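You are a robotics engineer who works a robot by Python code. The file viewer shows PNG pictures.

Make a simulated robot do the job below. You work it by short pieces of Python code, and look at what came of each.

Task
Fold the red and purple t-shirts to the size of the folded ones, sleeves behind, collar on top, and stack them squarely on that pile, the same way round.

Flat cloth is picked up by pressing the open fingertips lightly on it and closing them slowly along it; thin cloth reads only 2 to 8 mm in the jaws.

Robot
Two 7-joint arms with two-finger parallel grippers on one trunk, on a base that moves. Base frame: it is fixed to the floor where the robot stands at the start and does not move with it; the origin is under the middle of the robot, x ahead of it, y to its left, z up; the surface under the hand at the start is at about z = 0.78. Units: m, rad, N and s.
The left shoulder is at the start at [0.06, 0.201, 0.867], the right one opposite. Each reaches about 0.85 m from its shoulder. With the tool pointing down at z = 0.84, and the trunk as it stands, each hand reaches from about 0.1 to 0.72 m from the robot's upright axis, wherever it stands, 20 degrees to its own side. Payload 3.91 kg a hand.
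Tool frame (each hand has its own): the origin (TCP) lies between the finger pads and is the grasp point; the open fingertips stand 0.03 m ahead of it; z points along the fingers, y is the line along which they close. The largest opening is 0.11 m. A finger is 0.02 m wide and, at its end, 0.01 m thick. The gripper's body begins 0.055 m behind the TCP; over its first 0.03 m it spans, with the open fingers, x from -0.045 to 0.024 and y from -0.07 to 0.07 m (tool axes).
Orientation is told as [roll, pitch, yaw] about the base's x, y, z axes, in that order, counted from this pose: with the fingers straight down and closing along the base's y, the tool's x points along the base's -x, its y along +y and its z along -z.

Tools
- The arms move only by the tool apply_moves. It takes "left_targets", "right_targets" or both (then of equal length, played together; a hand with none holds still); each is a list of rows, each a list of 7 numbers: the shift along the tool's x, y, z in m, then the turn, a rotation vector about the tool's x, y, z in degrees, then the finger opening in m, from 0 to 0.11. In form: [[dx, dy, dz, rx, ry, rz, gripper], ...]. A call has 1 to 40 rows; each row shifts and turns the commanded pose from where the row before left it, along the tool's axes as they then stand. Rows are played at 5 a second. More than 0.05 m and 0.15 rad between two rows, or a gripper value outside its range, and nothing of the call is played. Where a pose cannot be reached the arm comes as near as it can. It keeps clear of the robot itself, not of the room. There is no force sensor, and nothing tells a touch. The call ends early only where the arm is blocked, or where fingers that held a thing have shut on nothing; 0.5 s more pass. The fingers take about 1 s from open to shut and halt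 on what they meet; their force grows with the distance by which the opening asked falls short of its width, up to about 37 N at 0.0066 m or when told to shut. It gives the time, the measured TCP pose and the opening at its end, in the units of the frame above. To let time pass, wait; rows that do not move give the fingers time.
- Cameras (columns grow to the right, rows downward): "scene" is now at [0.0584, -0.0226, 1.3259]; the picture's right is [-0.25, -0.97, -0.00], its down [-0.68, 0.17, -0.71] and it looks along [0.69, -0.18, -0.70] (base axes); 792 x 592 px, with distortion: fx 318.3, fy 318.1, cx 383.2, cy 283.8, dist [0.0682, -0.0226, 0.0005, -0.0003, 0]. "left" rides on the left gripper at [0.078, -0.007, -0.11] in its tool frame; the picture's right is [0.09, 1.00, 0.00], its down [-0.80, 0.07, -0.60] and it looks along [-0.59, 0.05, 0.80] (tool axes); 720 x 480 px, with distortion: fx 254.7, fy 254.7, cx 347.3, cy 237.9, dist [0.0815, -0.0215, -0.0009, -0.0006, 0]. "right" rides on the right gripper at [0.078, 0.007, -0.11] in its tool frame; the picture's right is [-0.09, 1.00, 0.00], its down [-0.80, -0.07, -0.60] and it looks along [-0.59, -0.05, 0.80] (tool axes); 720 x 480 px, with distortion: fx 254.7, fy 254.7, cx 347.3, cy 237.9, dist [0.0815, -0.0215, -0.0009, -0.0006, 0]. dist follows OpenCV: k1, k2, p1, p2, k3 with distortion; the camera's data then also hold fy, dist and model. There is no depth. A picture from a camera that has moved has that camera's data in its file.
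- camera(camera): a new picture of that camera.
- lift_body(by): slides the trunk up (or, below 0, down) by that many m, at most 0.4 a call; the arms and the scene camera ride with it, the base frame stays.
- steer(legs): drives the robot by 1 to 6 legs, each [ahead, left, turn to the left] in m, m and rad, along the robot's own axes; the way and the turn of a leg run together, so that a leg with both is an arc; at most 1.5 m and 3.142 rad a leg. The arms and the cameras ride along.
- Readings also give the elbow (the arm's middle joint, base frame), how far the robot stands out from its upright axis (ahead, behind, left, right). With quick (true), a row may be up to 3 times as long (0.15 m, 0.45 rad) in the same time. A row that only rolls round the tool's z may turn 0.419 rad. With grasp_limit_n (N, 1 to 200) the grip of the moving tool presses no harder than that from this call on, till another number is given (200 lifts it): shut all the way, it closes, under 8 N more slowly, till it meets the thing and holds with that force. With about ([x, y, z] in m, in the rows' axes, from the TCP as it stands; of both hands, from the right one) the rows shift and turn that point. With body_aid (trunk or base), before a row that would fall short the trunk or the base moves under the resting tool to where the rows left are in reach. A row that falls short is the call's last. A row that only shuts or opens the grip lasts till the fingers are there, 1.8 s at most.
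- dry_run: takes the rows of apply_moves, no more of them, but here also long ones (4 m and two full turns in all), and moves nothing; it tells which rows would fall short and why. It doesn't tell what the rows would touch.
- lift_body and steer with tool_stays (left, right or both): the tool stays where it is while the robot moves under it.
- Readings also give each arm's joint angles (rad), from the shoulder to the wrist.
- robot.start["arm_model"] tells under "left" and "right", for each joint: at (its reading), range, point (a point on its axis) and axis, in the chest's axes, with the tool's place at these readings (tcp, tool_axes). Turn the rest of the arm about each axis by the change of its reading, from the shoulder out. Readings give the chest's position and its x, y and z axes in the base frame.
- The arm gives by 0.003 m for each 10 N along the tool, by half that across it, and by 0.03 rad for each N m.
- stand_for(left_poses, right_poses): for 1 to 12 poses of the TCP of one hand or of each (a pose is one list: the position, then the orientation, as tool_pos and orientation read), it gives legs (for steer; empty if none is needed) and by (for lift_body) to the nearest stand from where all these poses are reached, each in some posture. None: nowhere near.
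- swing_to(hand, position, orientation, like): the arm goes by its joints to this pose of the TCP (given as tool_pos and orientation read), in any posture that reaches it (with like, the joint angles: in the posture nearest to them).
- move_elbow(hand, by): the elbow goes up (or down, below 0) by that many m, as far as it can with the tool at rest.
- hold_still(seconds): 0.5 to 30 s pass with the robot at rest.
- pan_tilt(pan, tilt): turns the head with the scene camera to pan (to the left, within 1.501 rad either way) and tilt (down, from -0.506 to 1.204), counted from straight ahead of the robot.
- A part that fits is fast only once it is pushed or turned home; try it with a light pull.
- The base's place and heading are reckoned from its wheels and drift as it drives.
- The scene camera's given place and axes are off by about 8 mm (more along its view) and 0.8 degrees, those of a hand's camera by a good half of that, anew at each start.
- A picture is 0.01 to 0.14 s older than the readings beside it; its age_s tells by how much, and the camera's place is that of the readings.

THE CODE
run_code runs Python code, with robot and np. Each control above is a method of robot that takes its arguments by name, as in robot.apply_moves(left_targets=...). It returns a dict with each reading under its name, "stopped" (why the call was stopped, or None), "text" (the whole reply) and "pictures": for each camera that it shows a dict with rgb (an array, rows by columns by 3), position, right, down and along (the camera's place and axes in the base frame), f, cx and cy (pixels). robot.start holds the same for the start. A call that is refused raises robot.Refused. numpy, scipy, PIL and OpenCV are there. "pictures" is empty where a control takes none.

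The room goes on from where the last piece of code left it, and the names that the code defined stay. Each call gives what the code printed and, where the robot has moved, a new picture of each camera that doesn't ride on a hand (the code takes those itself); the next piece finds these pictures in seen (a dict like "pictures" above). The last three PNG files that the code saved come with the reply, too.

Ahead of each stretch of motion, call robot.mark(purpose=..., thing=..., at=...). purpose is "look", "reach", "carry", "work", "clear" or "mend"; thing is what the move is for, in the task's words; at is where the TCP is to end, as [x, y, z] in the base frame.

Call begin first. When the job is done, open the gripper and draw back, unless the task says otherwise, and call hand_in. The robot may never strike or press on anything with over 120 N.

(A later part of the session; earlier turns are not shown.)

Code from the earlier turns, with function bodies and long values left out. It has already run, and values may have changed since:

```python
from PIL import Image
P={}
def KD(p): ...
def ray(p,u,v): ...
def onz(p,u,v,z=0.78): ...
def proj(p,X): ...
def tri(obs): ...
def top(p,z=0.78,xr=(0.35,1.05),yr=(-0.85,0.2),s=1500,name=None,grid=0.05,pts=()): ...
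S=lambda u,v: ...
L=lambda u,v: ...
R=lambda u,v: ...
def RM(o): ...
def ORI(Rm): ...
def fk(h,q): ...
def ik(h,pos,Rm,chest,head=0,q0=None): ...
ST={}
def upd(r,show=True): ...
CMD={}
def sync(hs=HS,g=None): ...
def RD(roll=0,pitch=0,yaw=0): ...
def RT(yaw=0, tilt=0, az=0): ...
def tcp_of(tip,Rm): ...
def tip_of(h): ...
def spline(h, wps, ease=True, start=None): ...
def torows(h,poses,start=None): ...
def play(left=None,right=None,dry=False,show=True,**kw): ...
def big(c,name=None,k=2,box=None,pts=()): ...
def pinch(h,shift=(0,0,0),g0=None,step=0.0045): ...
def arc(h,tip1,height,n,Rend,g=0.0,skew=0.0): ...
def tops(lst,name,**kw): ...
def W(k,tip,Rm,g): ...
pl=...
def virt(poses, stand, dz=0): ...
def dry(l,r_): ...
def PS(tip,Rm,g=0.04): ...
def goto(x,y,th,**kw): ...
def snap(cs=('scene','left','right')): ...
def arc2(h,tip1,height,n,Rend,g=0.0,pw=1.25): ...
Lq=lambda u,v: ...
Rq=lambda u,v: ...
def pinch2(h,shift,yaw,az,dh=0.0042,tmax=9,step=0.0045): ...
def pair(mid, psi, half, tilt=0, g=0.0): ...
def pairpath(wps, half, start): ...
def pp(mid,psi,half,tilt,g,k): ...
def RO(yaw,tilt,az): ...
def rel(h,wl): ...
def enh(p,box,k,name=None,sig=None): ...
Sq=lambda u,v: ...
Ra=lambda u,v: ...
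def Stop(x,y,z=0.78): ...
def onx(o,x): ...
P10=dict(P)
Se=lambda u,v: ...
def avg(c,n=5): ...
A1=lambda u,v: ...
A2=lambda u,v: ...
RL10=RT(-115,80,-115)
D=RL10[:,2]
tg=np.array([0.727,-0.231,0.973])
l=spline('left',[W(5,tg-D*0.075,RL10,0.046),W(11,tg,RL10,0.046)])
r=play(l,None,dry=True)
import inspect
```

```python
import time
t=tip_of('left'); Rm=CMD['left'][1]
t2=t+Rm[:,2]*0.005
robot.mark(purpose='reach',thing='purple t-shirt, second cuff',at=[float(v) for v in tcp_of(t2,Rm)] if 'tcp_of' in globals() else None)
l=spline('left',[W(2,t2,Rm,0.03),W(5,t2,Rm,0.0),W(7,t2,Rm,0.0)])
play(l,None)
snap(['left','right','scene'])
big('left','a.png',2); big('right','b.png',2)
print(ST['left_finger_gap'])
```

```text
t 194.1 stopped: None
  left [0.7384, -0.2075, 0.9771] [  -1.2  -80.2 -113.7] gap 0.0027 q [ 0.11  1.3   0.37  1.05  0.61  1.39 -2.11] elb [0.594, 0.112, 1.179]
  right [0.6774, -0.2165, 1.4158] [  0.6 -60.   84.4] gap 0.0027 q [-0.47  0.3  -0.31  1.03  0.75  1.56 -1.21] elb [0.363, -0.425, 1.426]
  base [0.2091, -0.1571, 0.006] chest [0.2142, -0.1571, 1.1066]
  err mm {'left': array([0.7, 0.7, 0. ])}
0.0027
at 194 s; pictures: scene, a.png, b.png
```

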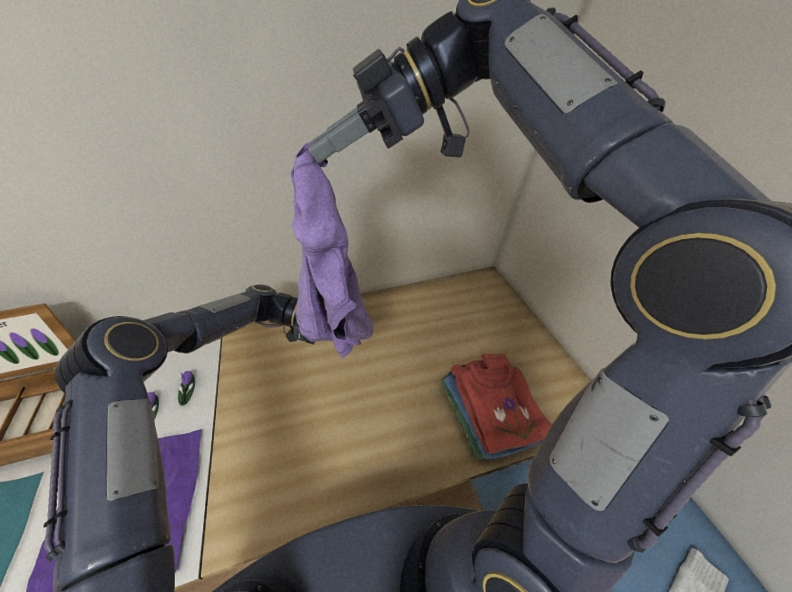

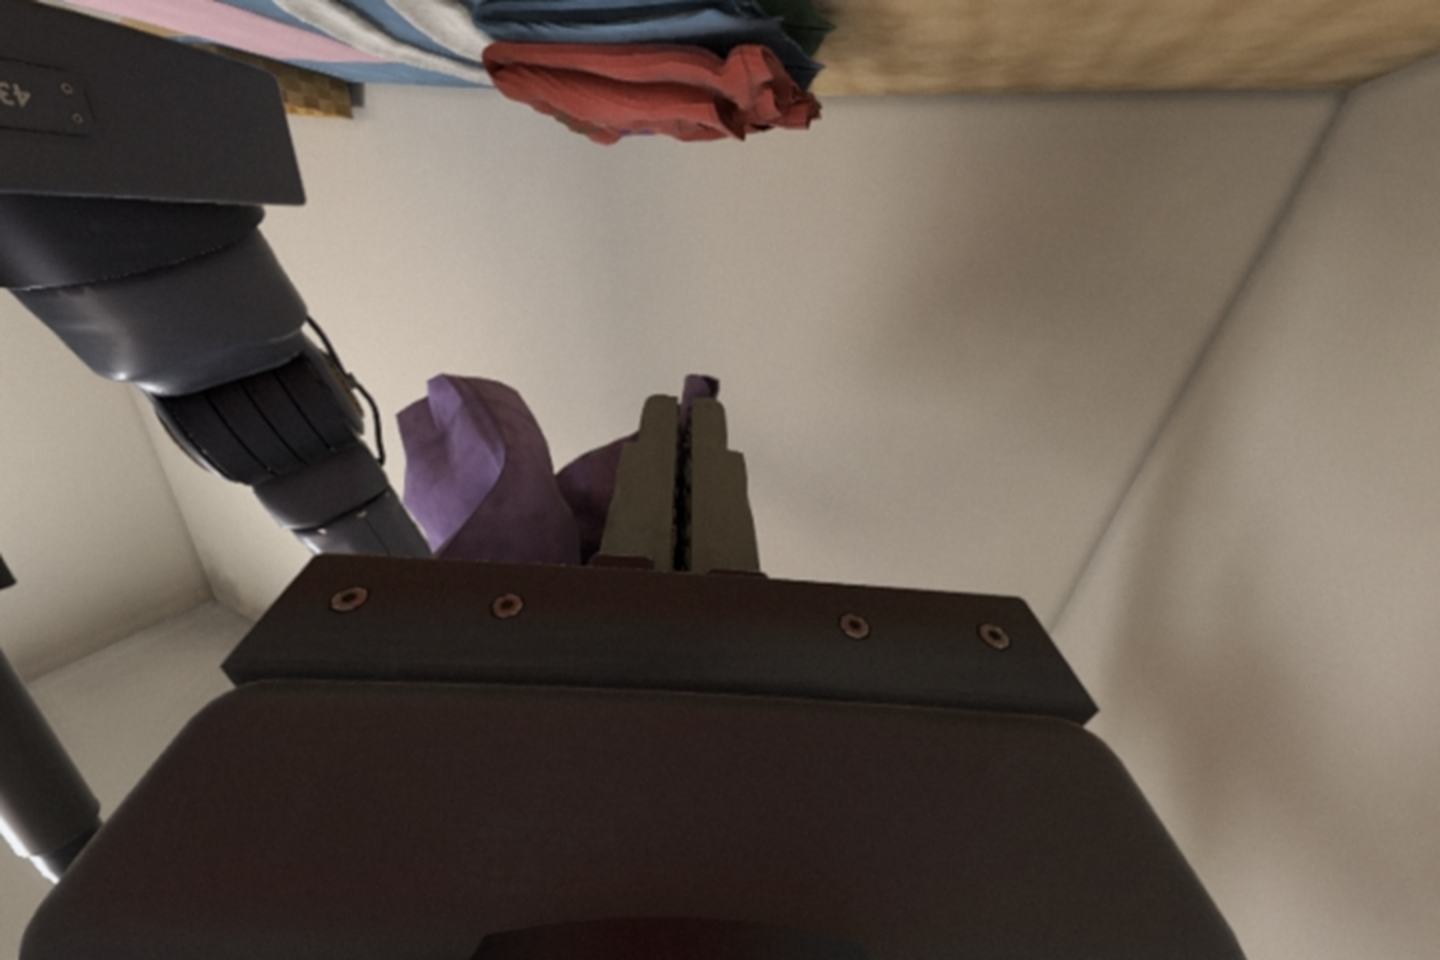

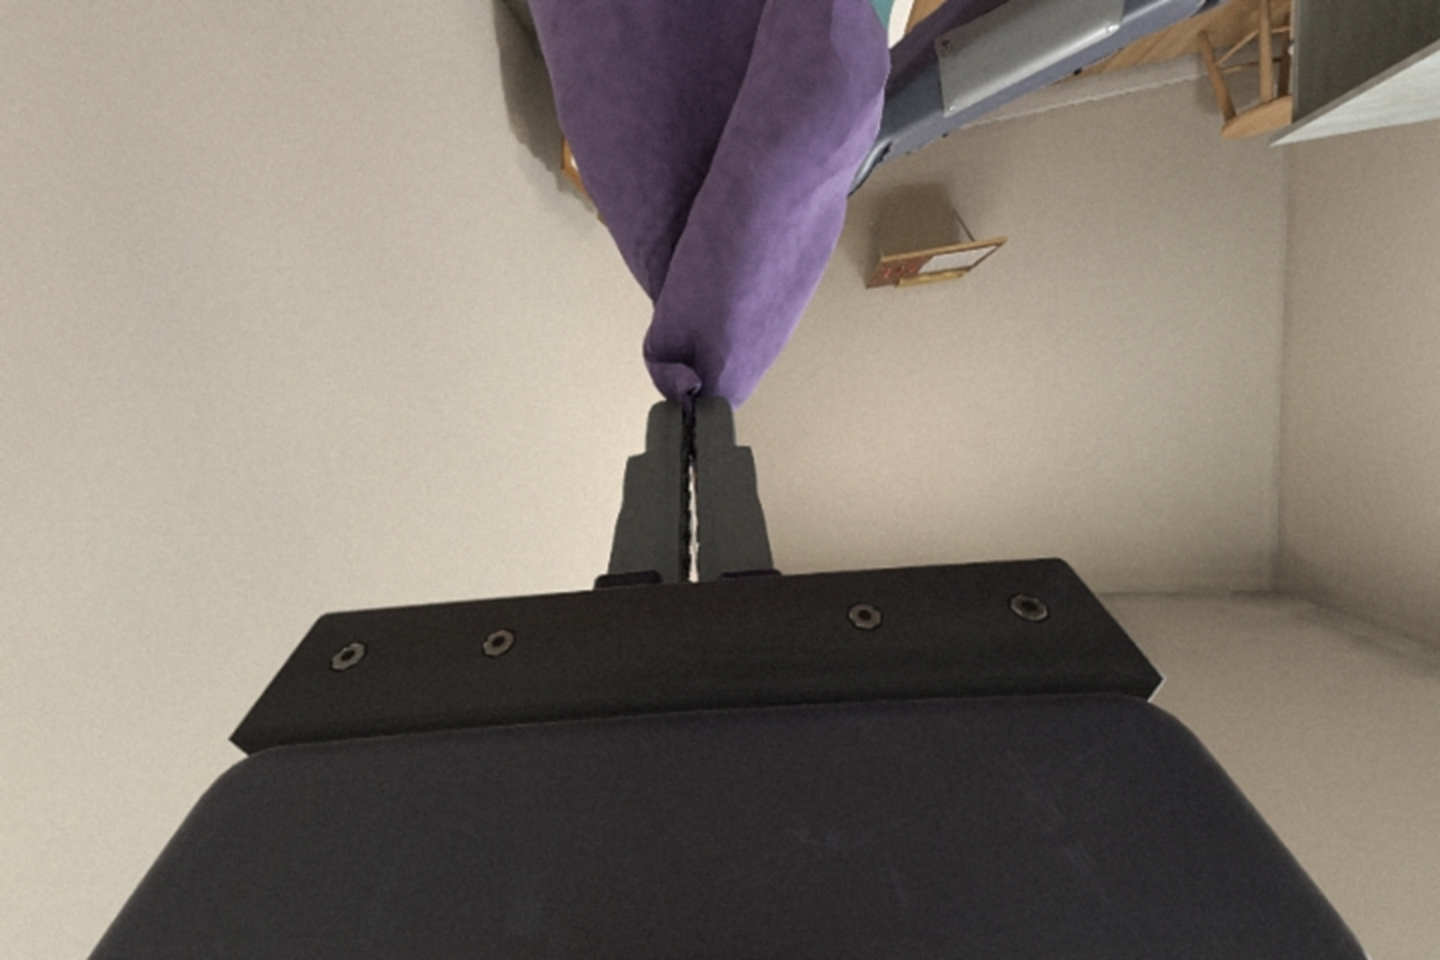

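```python
lw=[W(8,[0.735,-0.10,1.03],RT(-105,72,-105),0),W(16,[0.74,0.005,1.15],RT(-96,62,-96),0),W(24,[0.745,0.05,1.28],RT(-90,55,-90),0)]
rw=[W(8,[0.70,-0.27,1.385],RT(87,59,87),0),W(16,[0.725,-0.335,1.345],RT(89,57,89),0),W(24,[0.745,-0.37,1.28],RT(90,55,90),0)]
l=spline('left',lw); r=spline('right',rw)
d=play(l,r,dry=True); print(d['text'][:600])
print(type(l),len(l),l[0])
print(np.round([np.linalg.norm((a[0]+a[1][:,2]*0.03)-(b[0]+b[1][:,2]*0.03)) for a,b in zip(l,r)],3))
```

```text
left rows 24 max step 0.0217 turn 0.029
right rows 24 max step 0.0111 turn 0.006
every row is in reach
every row is in reach
<class 'list'> 24 (array([ 0.7385, -0.1894,  0.9816]), array([[ 0.0756,  0.9153, -0.3956],
       [ 0.1751, -0.4028, -0.8984],
       [-0.9816, -0.0013, -0.1908]]), 0.0)
[0.426 0.42  0.414 0.408 0.404 0.4   0.397 0.395 0.394 0.392 0.39  0.389
 0.389 0.39  0.391 0.392 0.393 0.396 0.399 0.402 0.406 0.411 0.416 0.42 ]
at 194 s; pictures: scene
```

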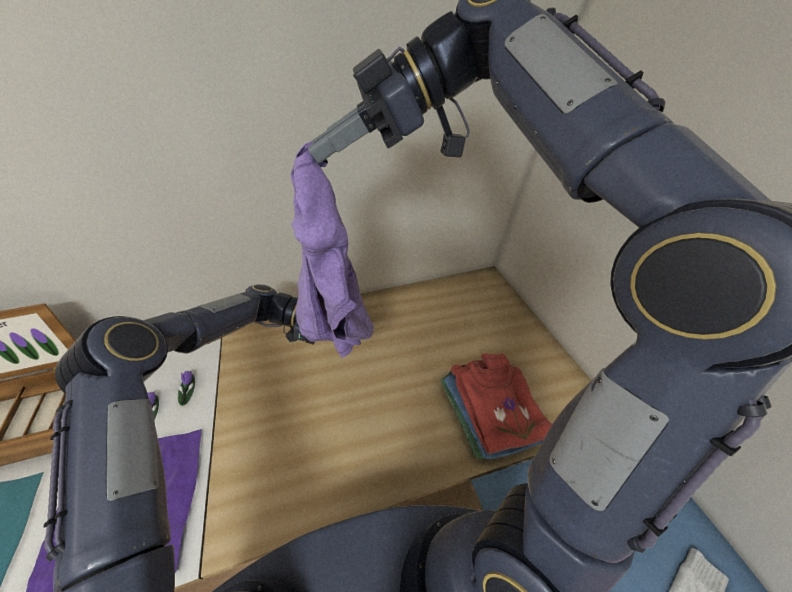

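```python
robot.mark(purpose='work',thing='purple t-shirt, spread it by the cuffs',at=[0.745,0.075,1.30])
play(l,r)
snap(['left','right','scene'])
big('scene','a.png',2); big('left','b.png',1); big('right','c.png',1)
```

```text
t 199.5 stopped: None
  left [0.7451, 0.0754, 1.2974] [  0.2 -55.  -90.2] gap 0.0027 q [ 0.27  0.55  0.24  0.81  0.5   1.81 -1.52] elb [0.439, 0.19, 1.361]
  right [0.7437, -0.3945, 1.2978] [ -0.2 -55.3  90. ] gap 0.0027 q [ 0.01  0.55 -0.39  0.82  0.83  1.92 -1.67] elb [0.449, -0.457, 1.378]
  base [0.2091, -0.1571, 0.006] chest [0.2141, -0.1567, 1.1065]
  err mm {'left': array([0.1, 0.8, 0.2]), 'right': array([-1.3,  0.1,  0.6])}
at 200 s; pictures: scene, a.png, b.png, c.png
```

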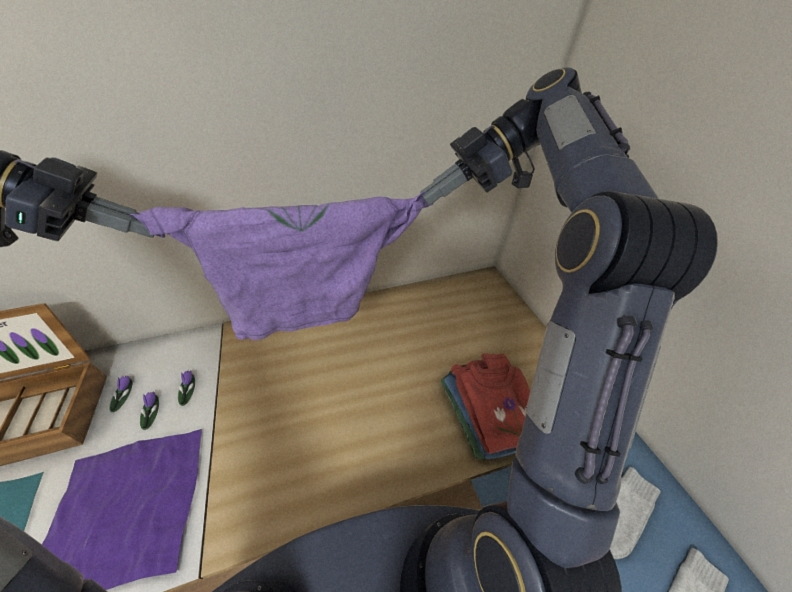

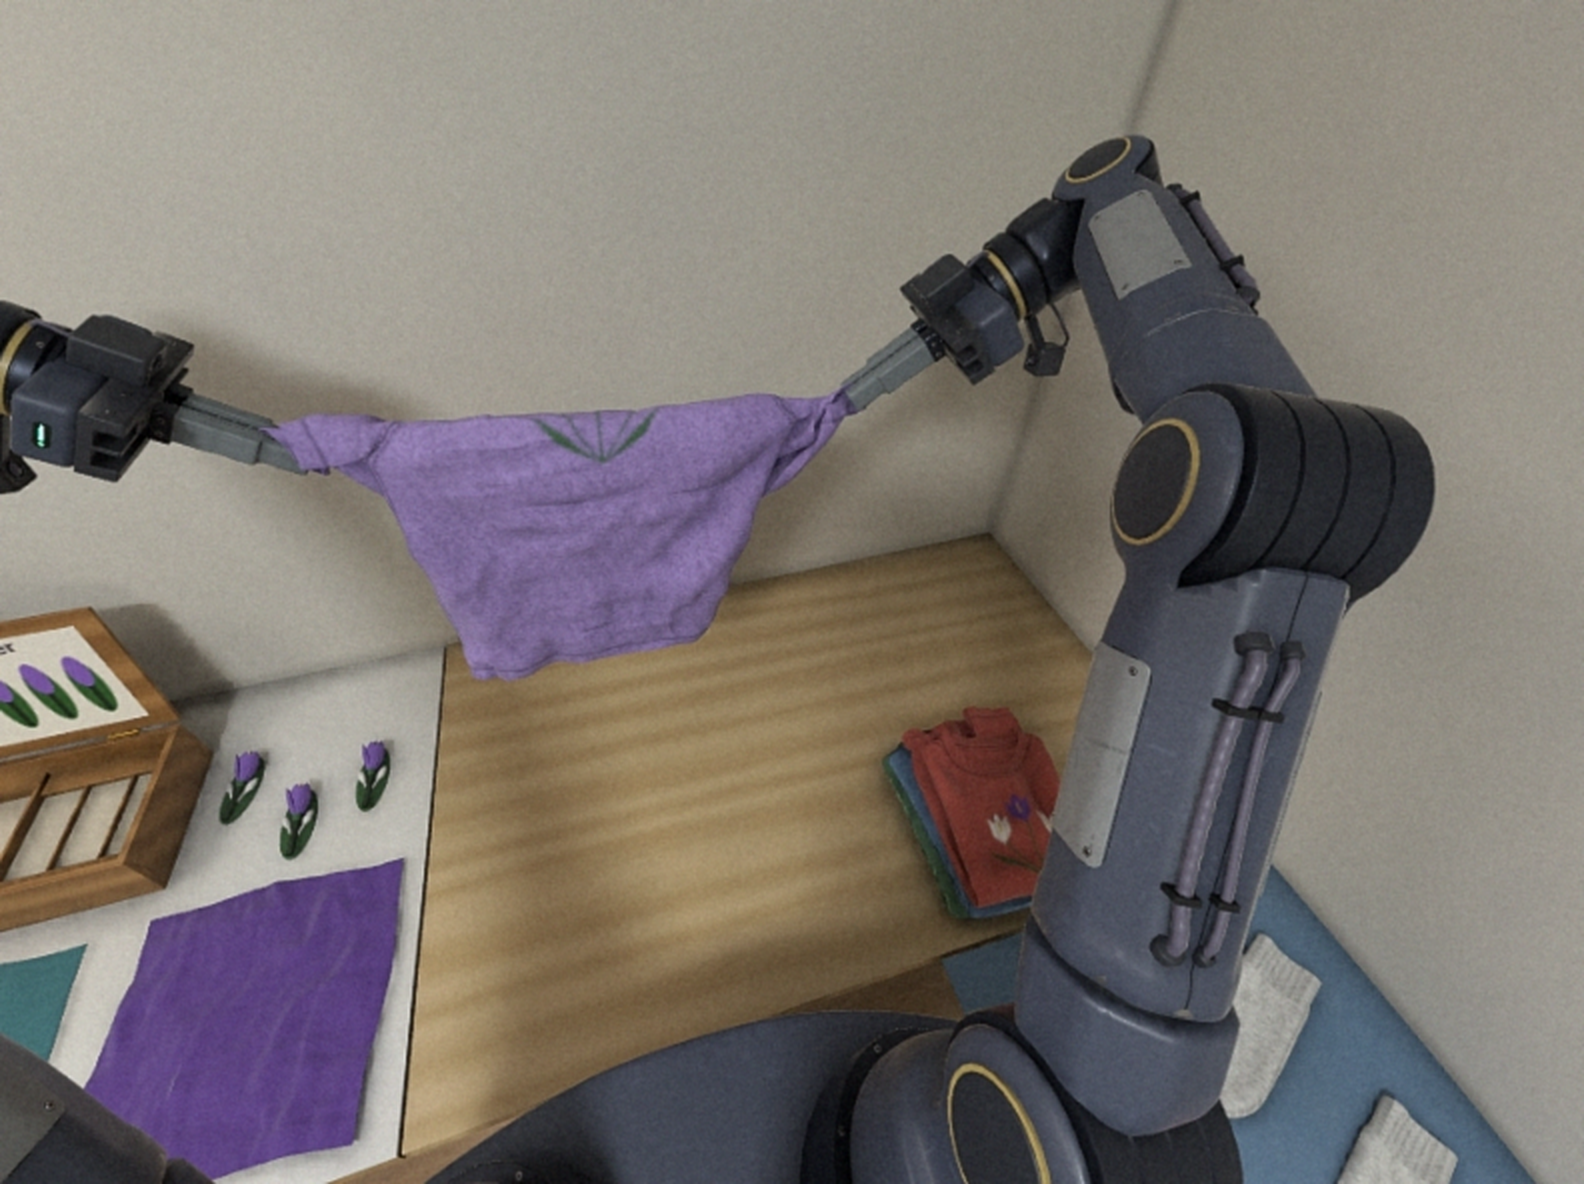

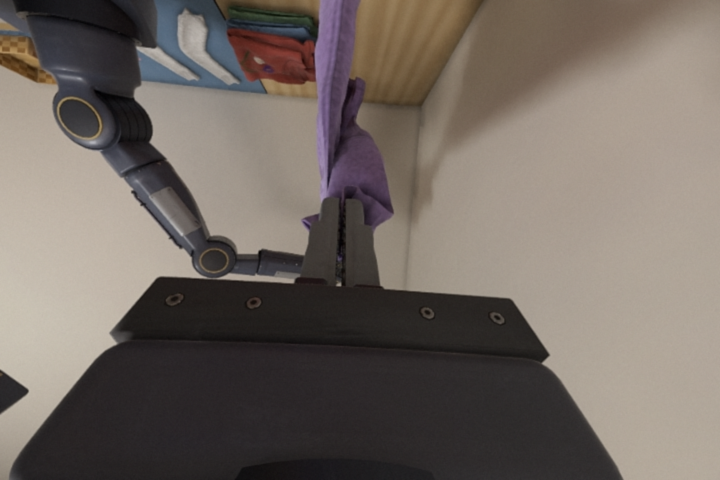

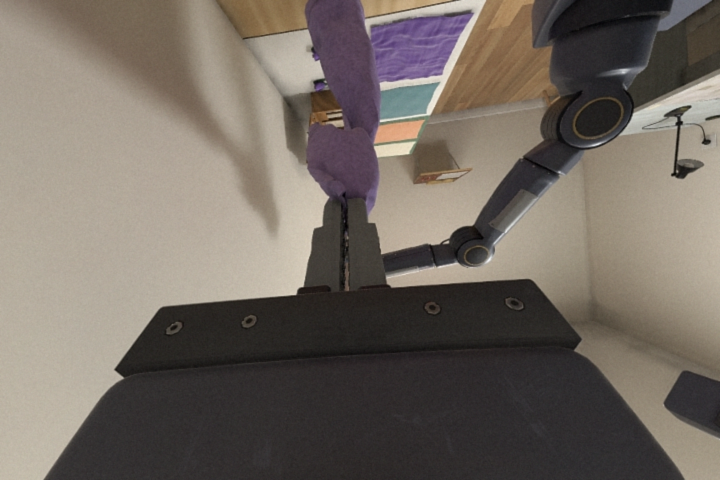

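```python
p=P['scene']
def onx(p,u,v,x):
    d=ray(p,u,v); o=np.array(p['position'])
    if isinstance(d,tuple): o,d=d
    return o+d*(x-o[0])/d[0]
for n,(u,v) in dict(hemL=(475,678),hemR=(700,640),hemM=(590,660),pitL=(385,495),pitR=(765,495),printb=(600,462),topM=(600,410),tipL=(285,450),tipR=(845,398),sideL=(425,580),sideR=(735,565)).items():
    print(n,np.round(onx(p,u/2,v/2,0.74),3))
pa=avg('scene',4)
enh(pa,(110,170,460,360),4,'a.png')
pl=avg('left',3); enh(pl,(270,0,450,260),4,'b.png')
pr=avg('right',3); enh(pr,(260,0,440,260),4,'c.png')
```

```text
hemL [0.74  0.023 1.002]
hemR [ 0.74  -0.216  0.993]
hemM [ 0.74  -0.093  0.995]
pitL [0.74  0.017 1.246]
pitR [ 0.74  -0.293  1.189]
printb [ 0.74 -0.15  1.25]
topM [ 0.74  -0.159  1.298]
tipL [0.74  0.063 1.294]
tipR [ 0.74  -0.365  1.281]
sideL [0.74  0.021 1.15 ]
sideR [ 0.74  -0.261  1.103]
Traceback (most recent call last):
  File "code64", line 9, in <module>
    enh(pa,(110,170,460,360),4,'a.png')
    ~~~^^^^^^^^^^^^^^^^^^^^^^^^^^^^^^^^
  File "code40", line 4, in enh
    a=p['rgb'][box[1]:box[3],box[0]:box[2]]
      ~^^^^^^^
TypeError: 'NoneType' object is not subscriptable
at 201 s; pictures: none, as the robot has not moved
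```

```python
avg('scene',4); enh(P['scene'],(110,170,460,360),4,'a.png')
avg('left',3); enh(P['left'],(270,0,450,260),4,'b.png')
avg('right',3); enh(P['right'],(260,0,440,260),4,'c.png')
```

```text
at 201 s; pictures: a.png, b.png, c.png
```

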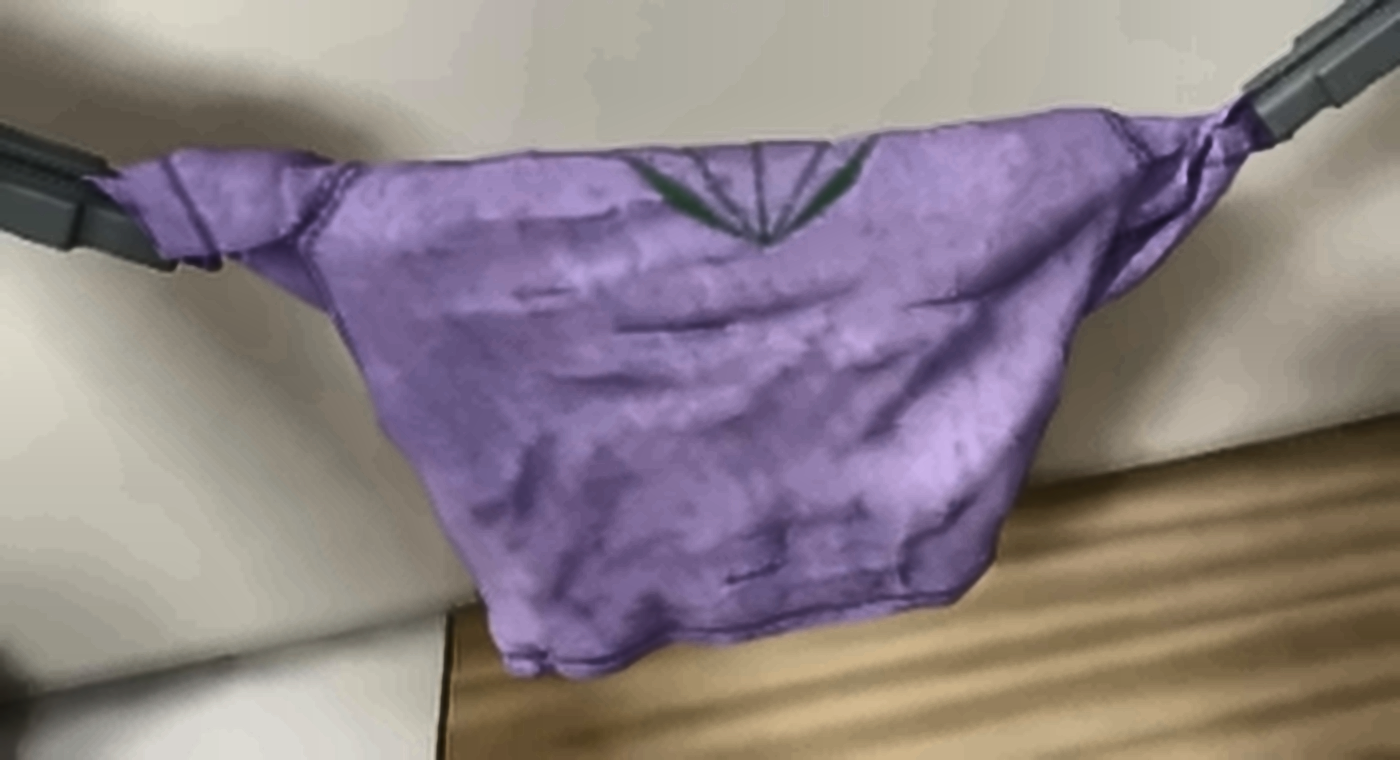

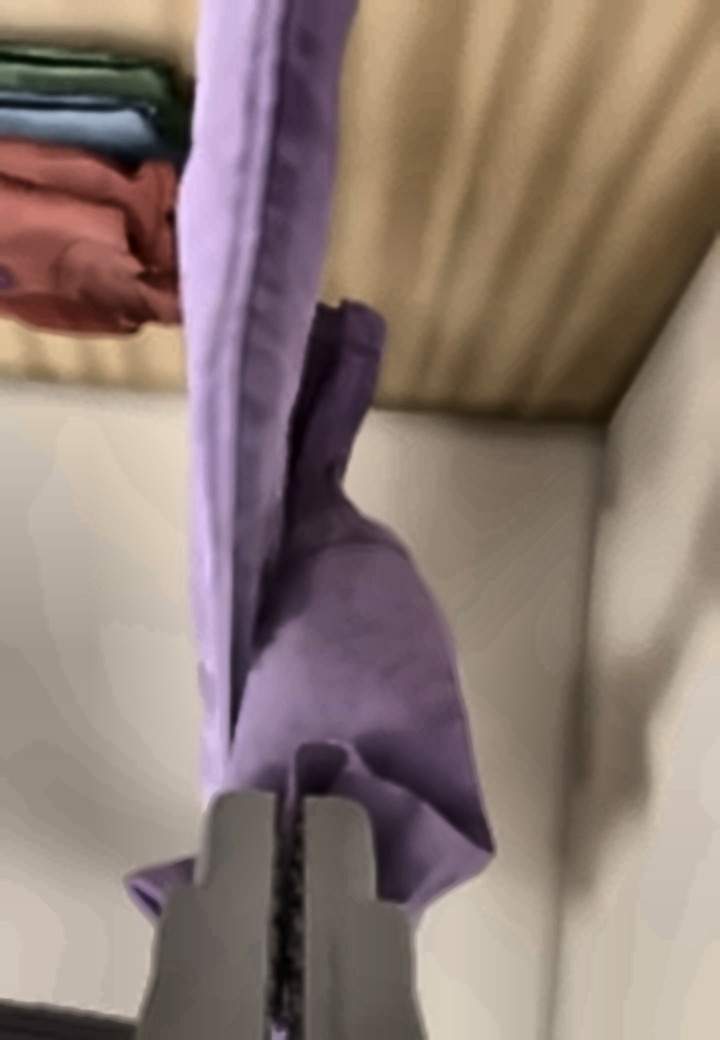

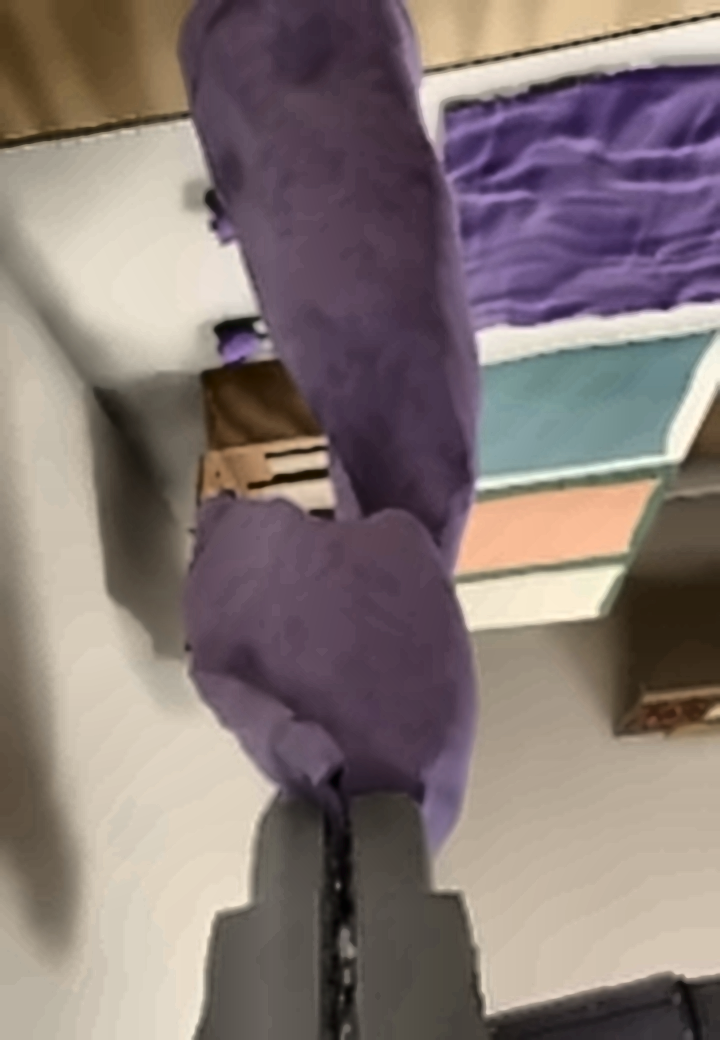

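```python
from scipy.spatial.transform import Rotation as Rot
def RLn(sg,tilt,lean):  # sg=+1 right hand, -1 left
    return Rot.from_rotvec([0,-np.radians(lean),0]).as_matrix()@RT(90*sg,tilt,90*sg)
path=[(7,0.85,1.20,48,12),(13,0.915,1.115,42,22),(17,0.905,1.068,38,24),(22,0.835,1.005,32,24),(28,0.74,0.925,23,22),(34,0.655,0.845,14,20),(39,0.612,0.799,9,18)]
yc=-0.16;hw=0.212
lw=[W(k,[x,yc+hw,z],RLn(-1,t,le),0) for k,x,z,t,le in path]
rw=[W(k,[x,yc-hw,z],RLn(1,t,le),0) for k,x,z,t,le in path]
l=spline('left',lw); r=spline('right',rw)
d=play(l,r,dry=True); print(d['text'][:600])
# wall clearance of hand body corners
mx=0
for tcp,Rm,g in l+r:
    for a in(-0.045,0.024):
        for b in(-0.075,0.075):
            for c in(-0.055,-0.1):
                mx=max(mx,(tcp+Rm@np.array([a,b,c]))[0])
print('max x',mx, 'cam end',r[-1][0]+r[-1][1]@np.array([0.078,0,-0.11]))
```

```text
left rows 39 max step 0.0213 turn 0.035
right rows 39 max step 0.0213 turn 0.035
every row is in reach
every row is in reach
max x 0.9668917559040974 cam end [ 0.573  -0.4709  0.9189]
at 201 s; pictures: scene
```

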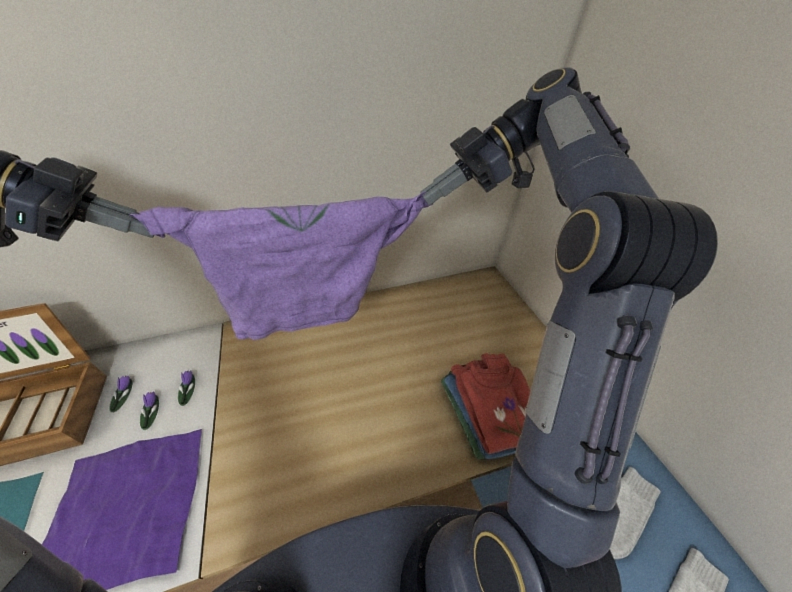

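```python
robot.mark(purpose='carry',thing='purple t-shirt, lay it face down on the worktop',at=[0.603,0.056,0.827])
play(l,r)
snap(['left','right','scene'])
big('scene','a.png',2); big('left','b.png',2); big('right','c.png',2)
```

```text
t 209.8 stopped: None
  left [0.6032, 0.0575, 0.8271] [ 18.3  -8.5 -92.8] gap 0.0027 q [ 0.19  0.78 -0.07  2.24  0.22 -0.22 -2.12] elb [0.501, 0.172, 1.319]
  right [0.6032, -0.3761, 0.8274] [-18.3  -8.6  92.8] gap 0.0027 q [ 0.39  0.76  0.12  2.24  0.61 -0.27 -2.59] elb [0.49, -0.524, 1.306]
  base [0.2091, -0.1571, 0.006] chest [0.2137, -0.1569, 1.1074]
  err mm {'left': array([ 0.4,  0.8, -0.1]), 'right': array([0.4, 0.6, 0.2])}
at 210 s; pictures: scene, a.png, b.png, c.png
```

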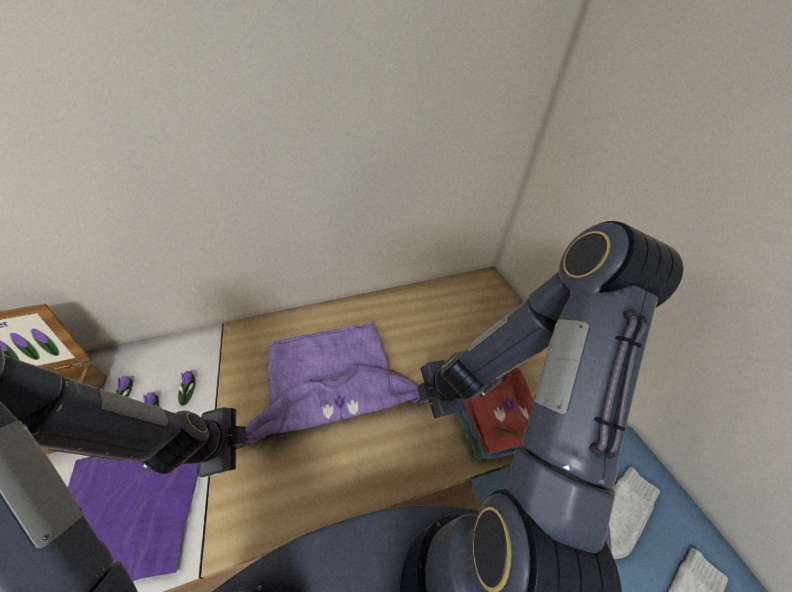

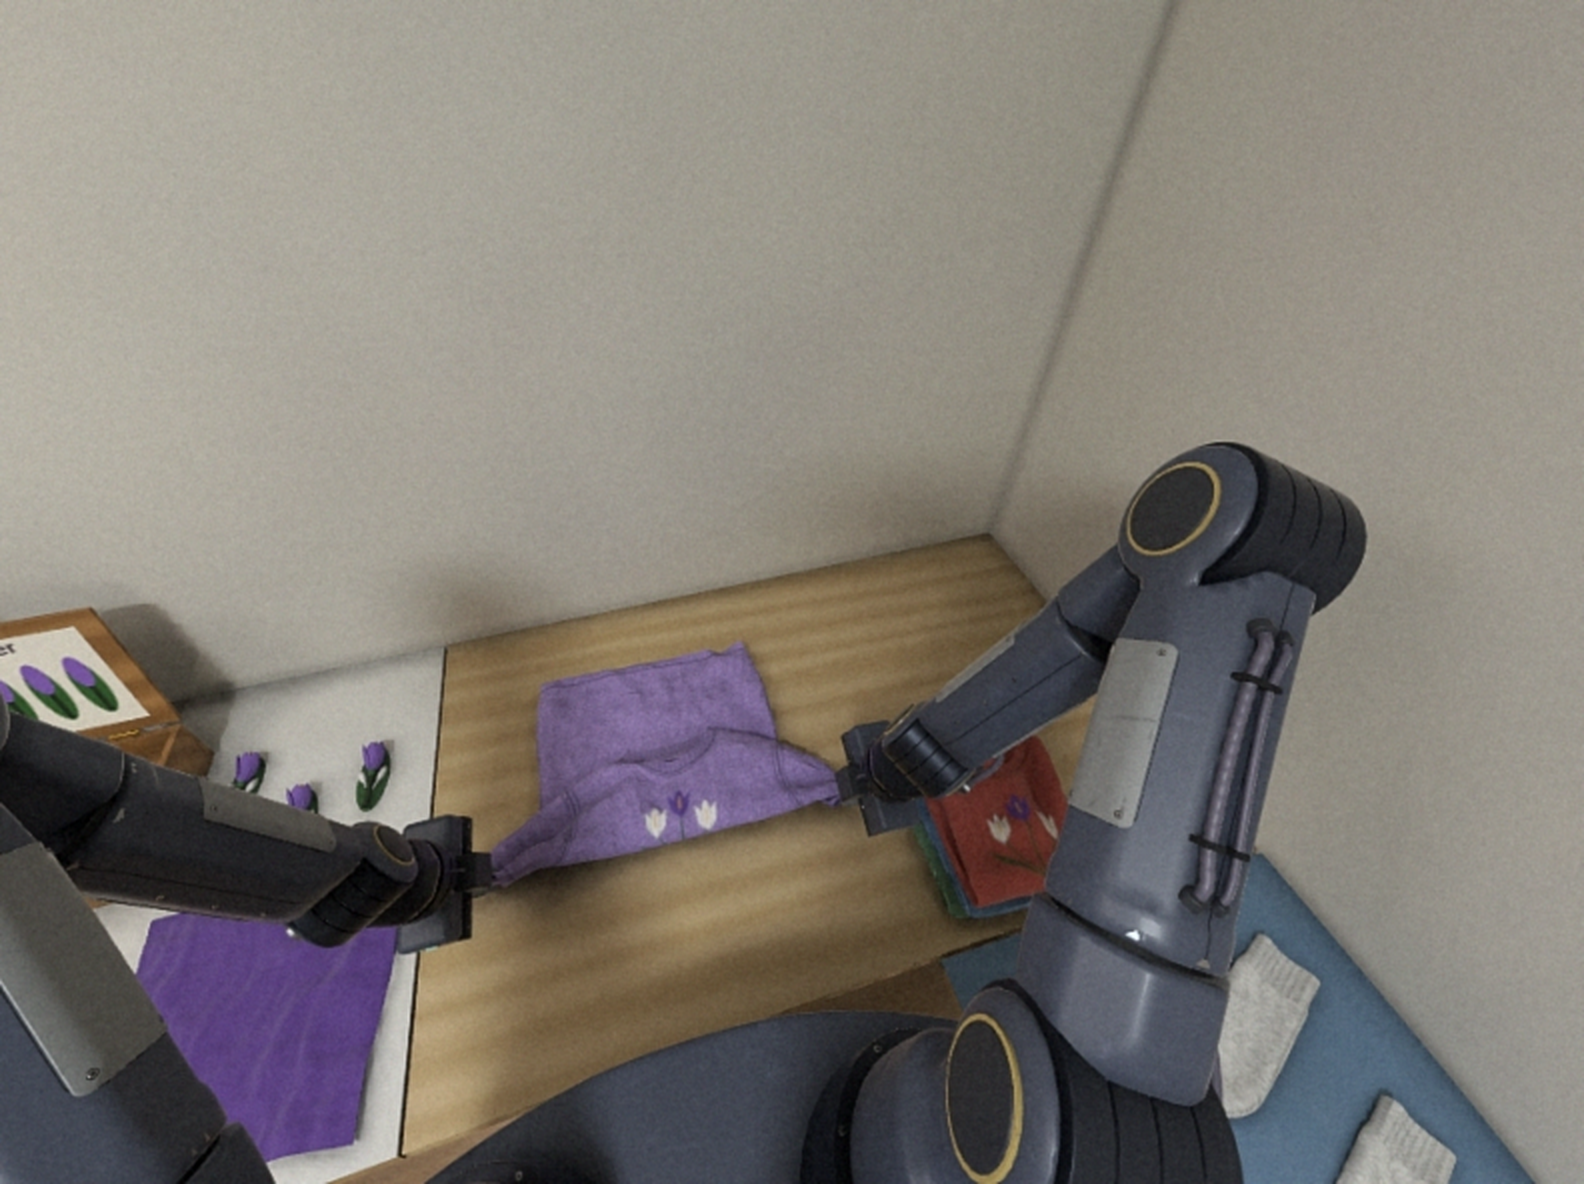

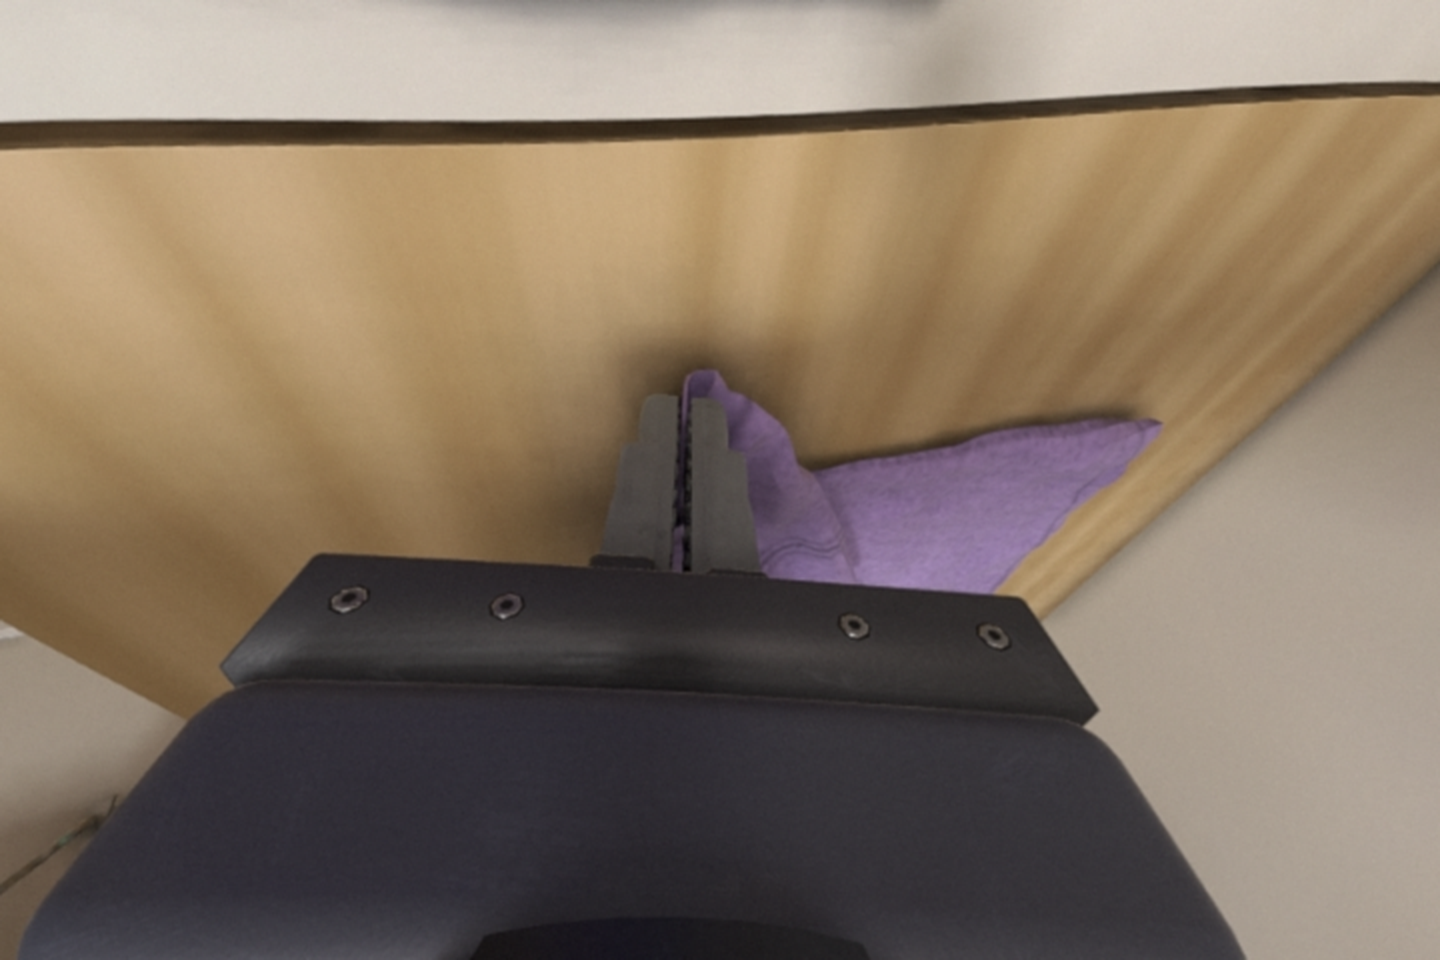

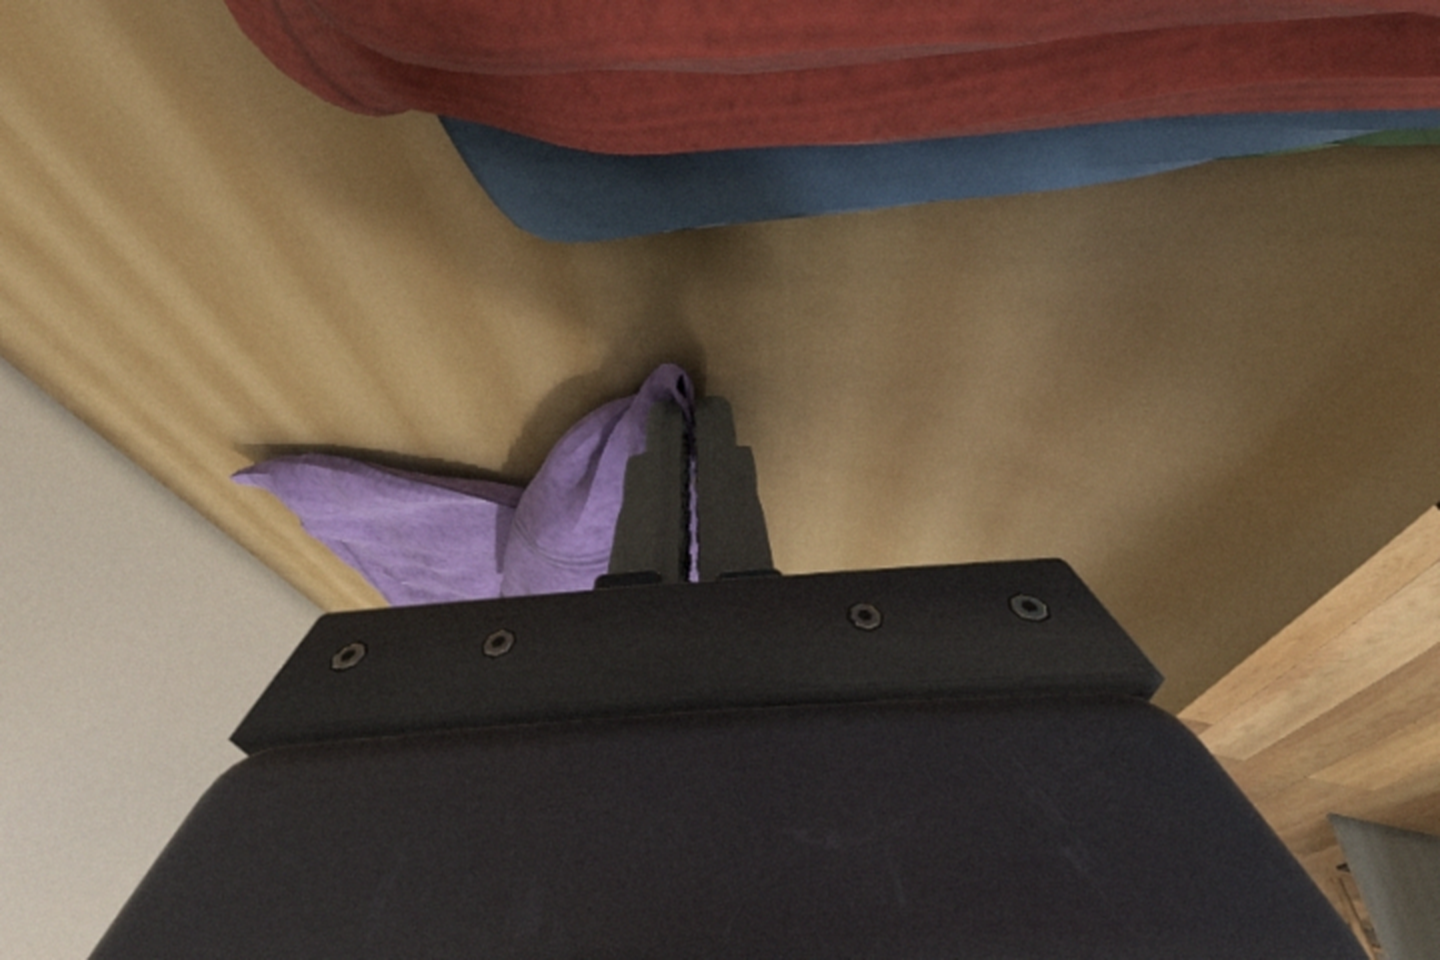

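```python
avg('scene',5)
top(P['scene'],z=0.785,xr=(0.52,1.0),yr=(-0.45,0.12),s=2200,name='a.png')
enh(P['scene'],(235,305,435,455),7,'b.png')
```

```text
at 210 s; pictures: a.png, b.png
```

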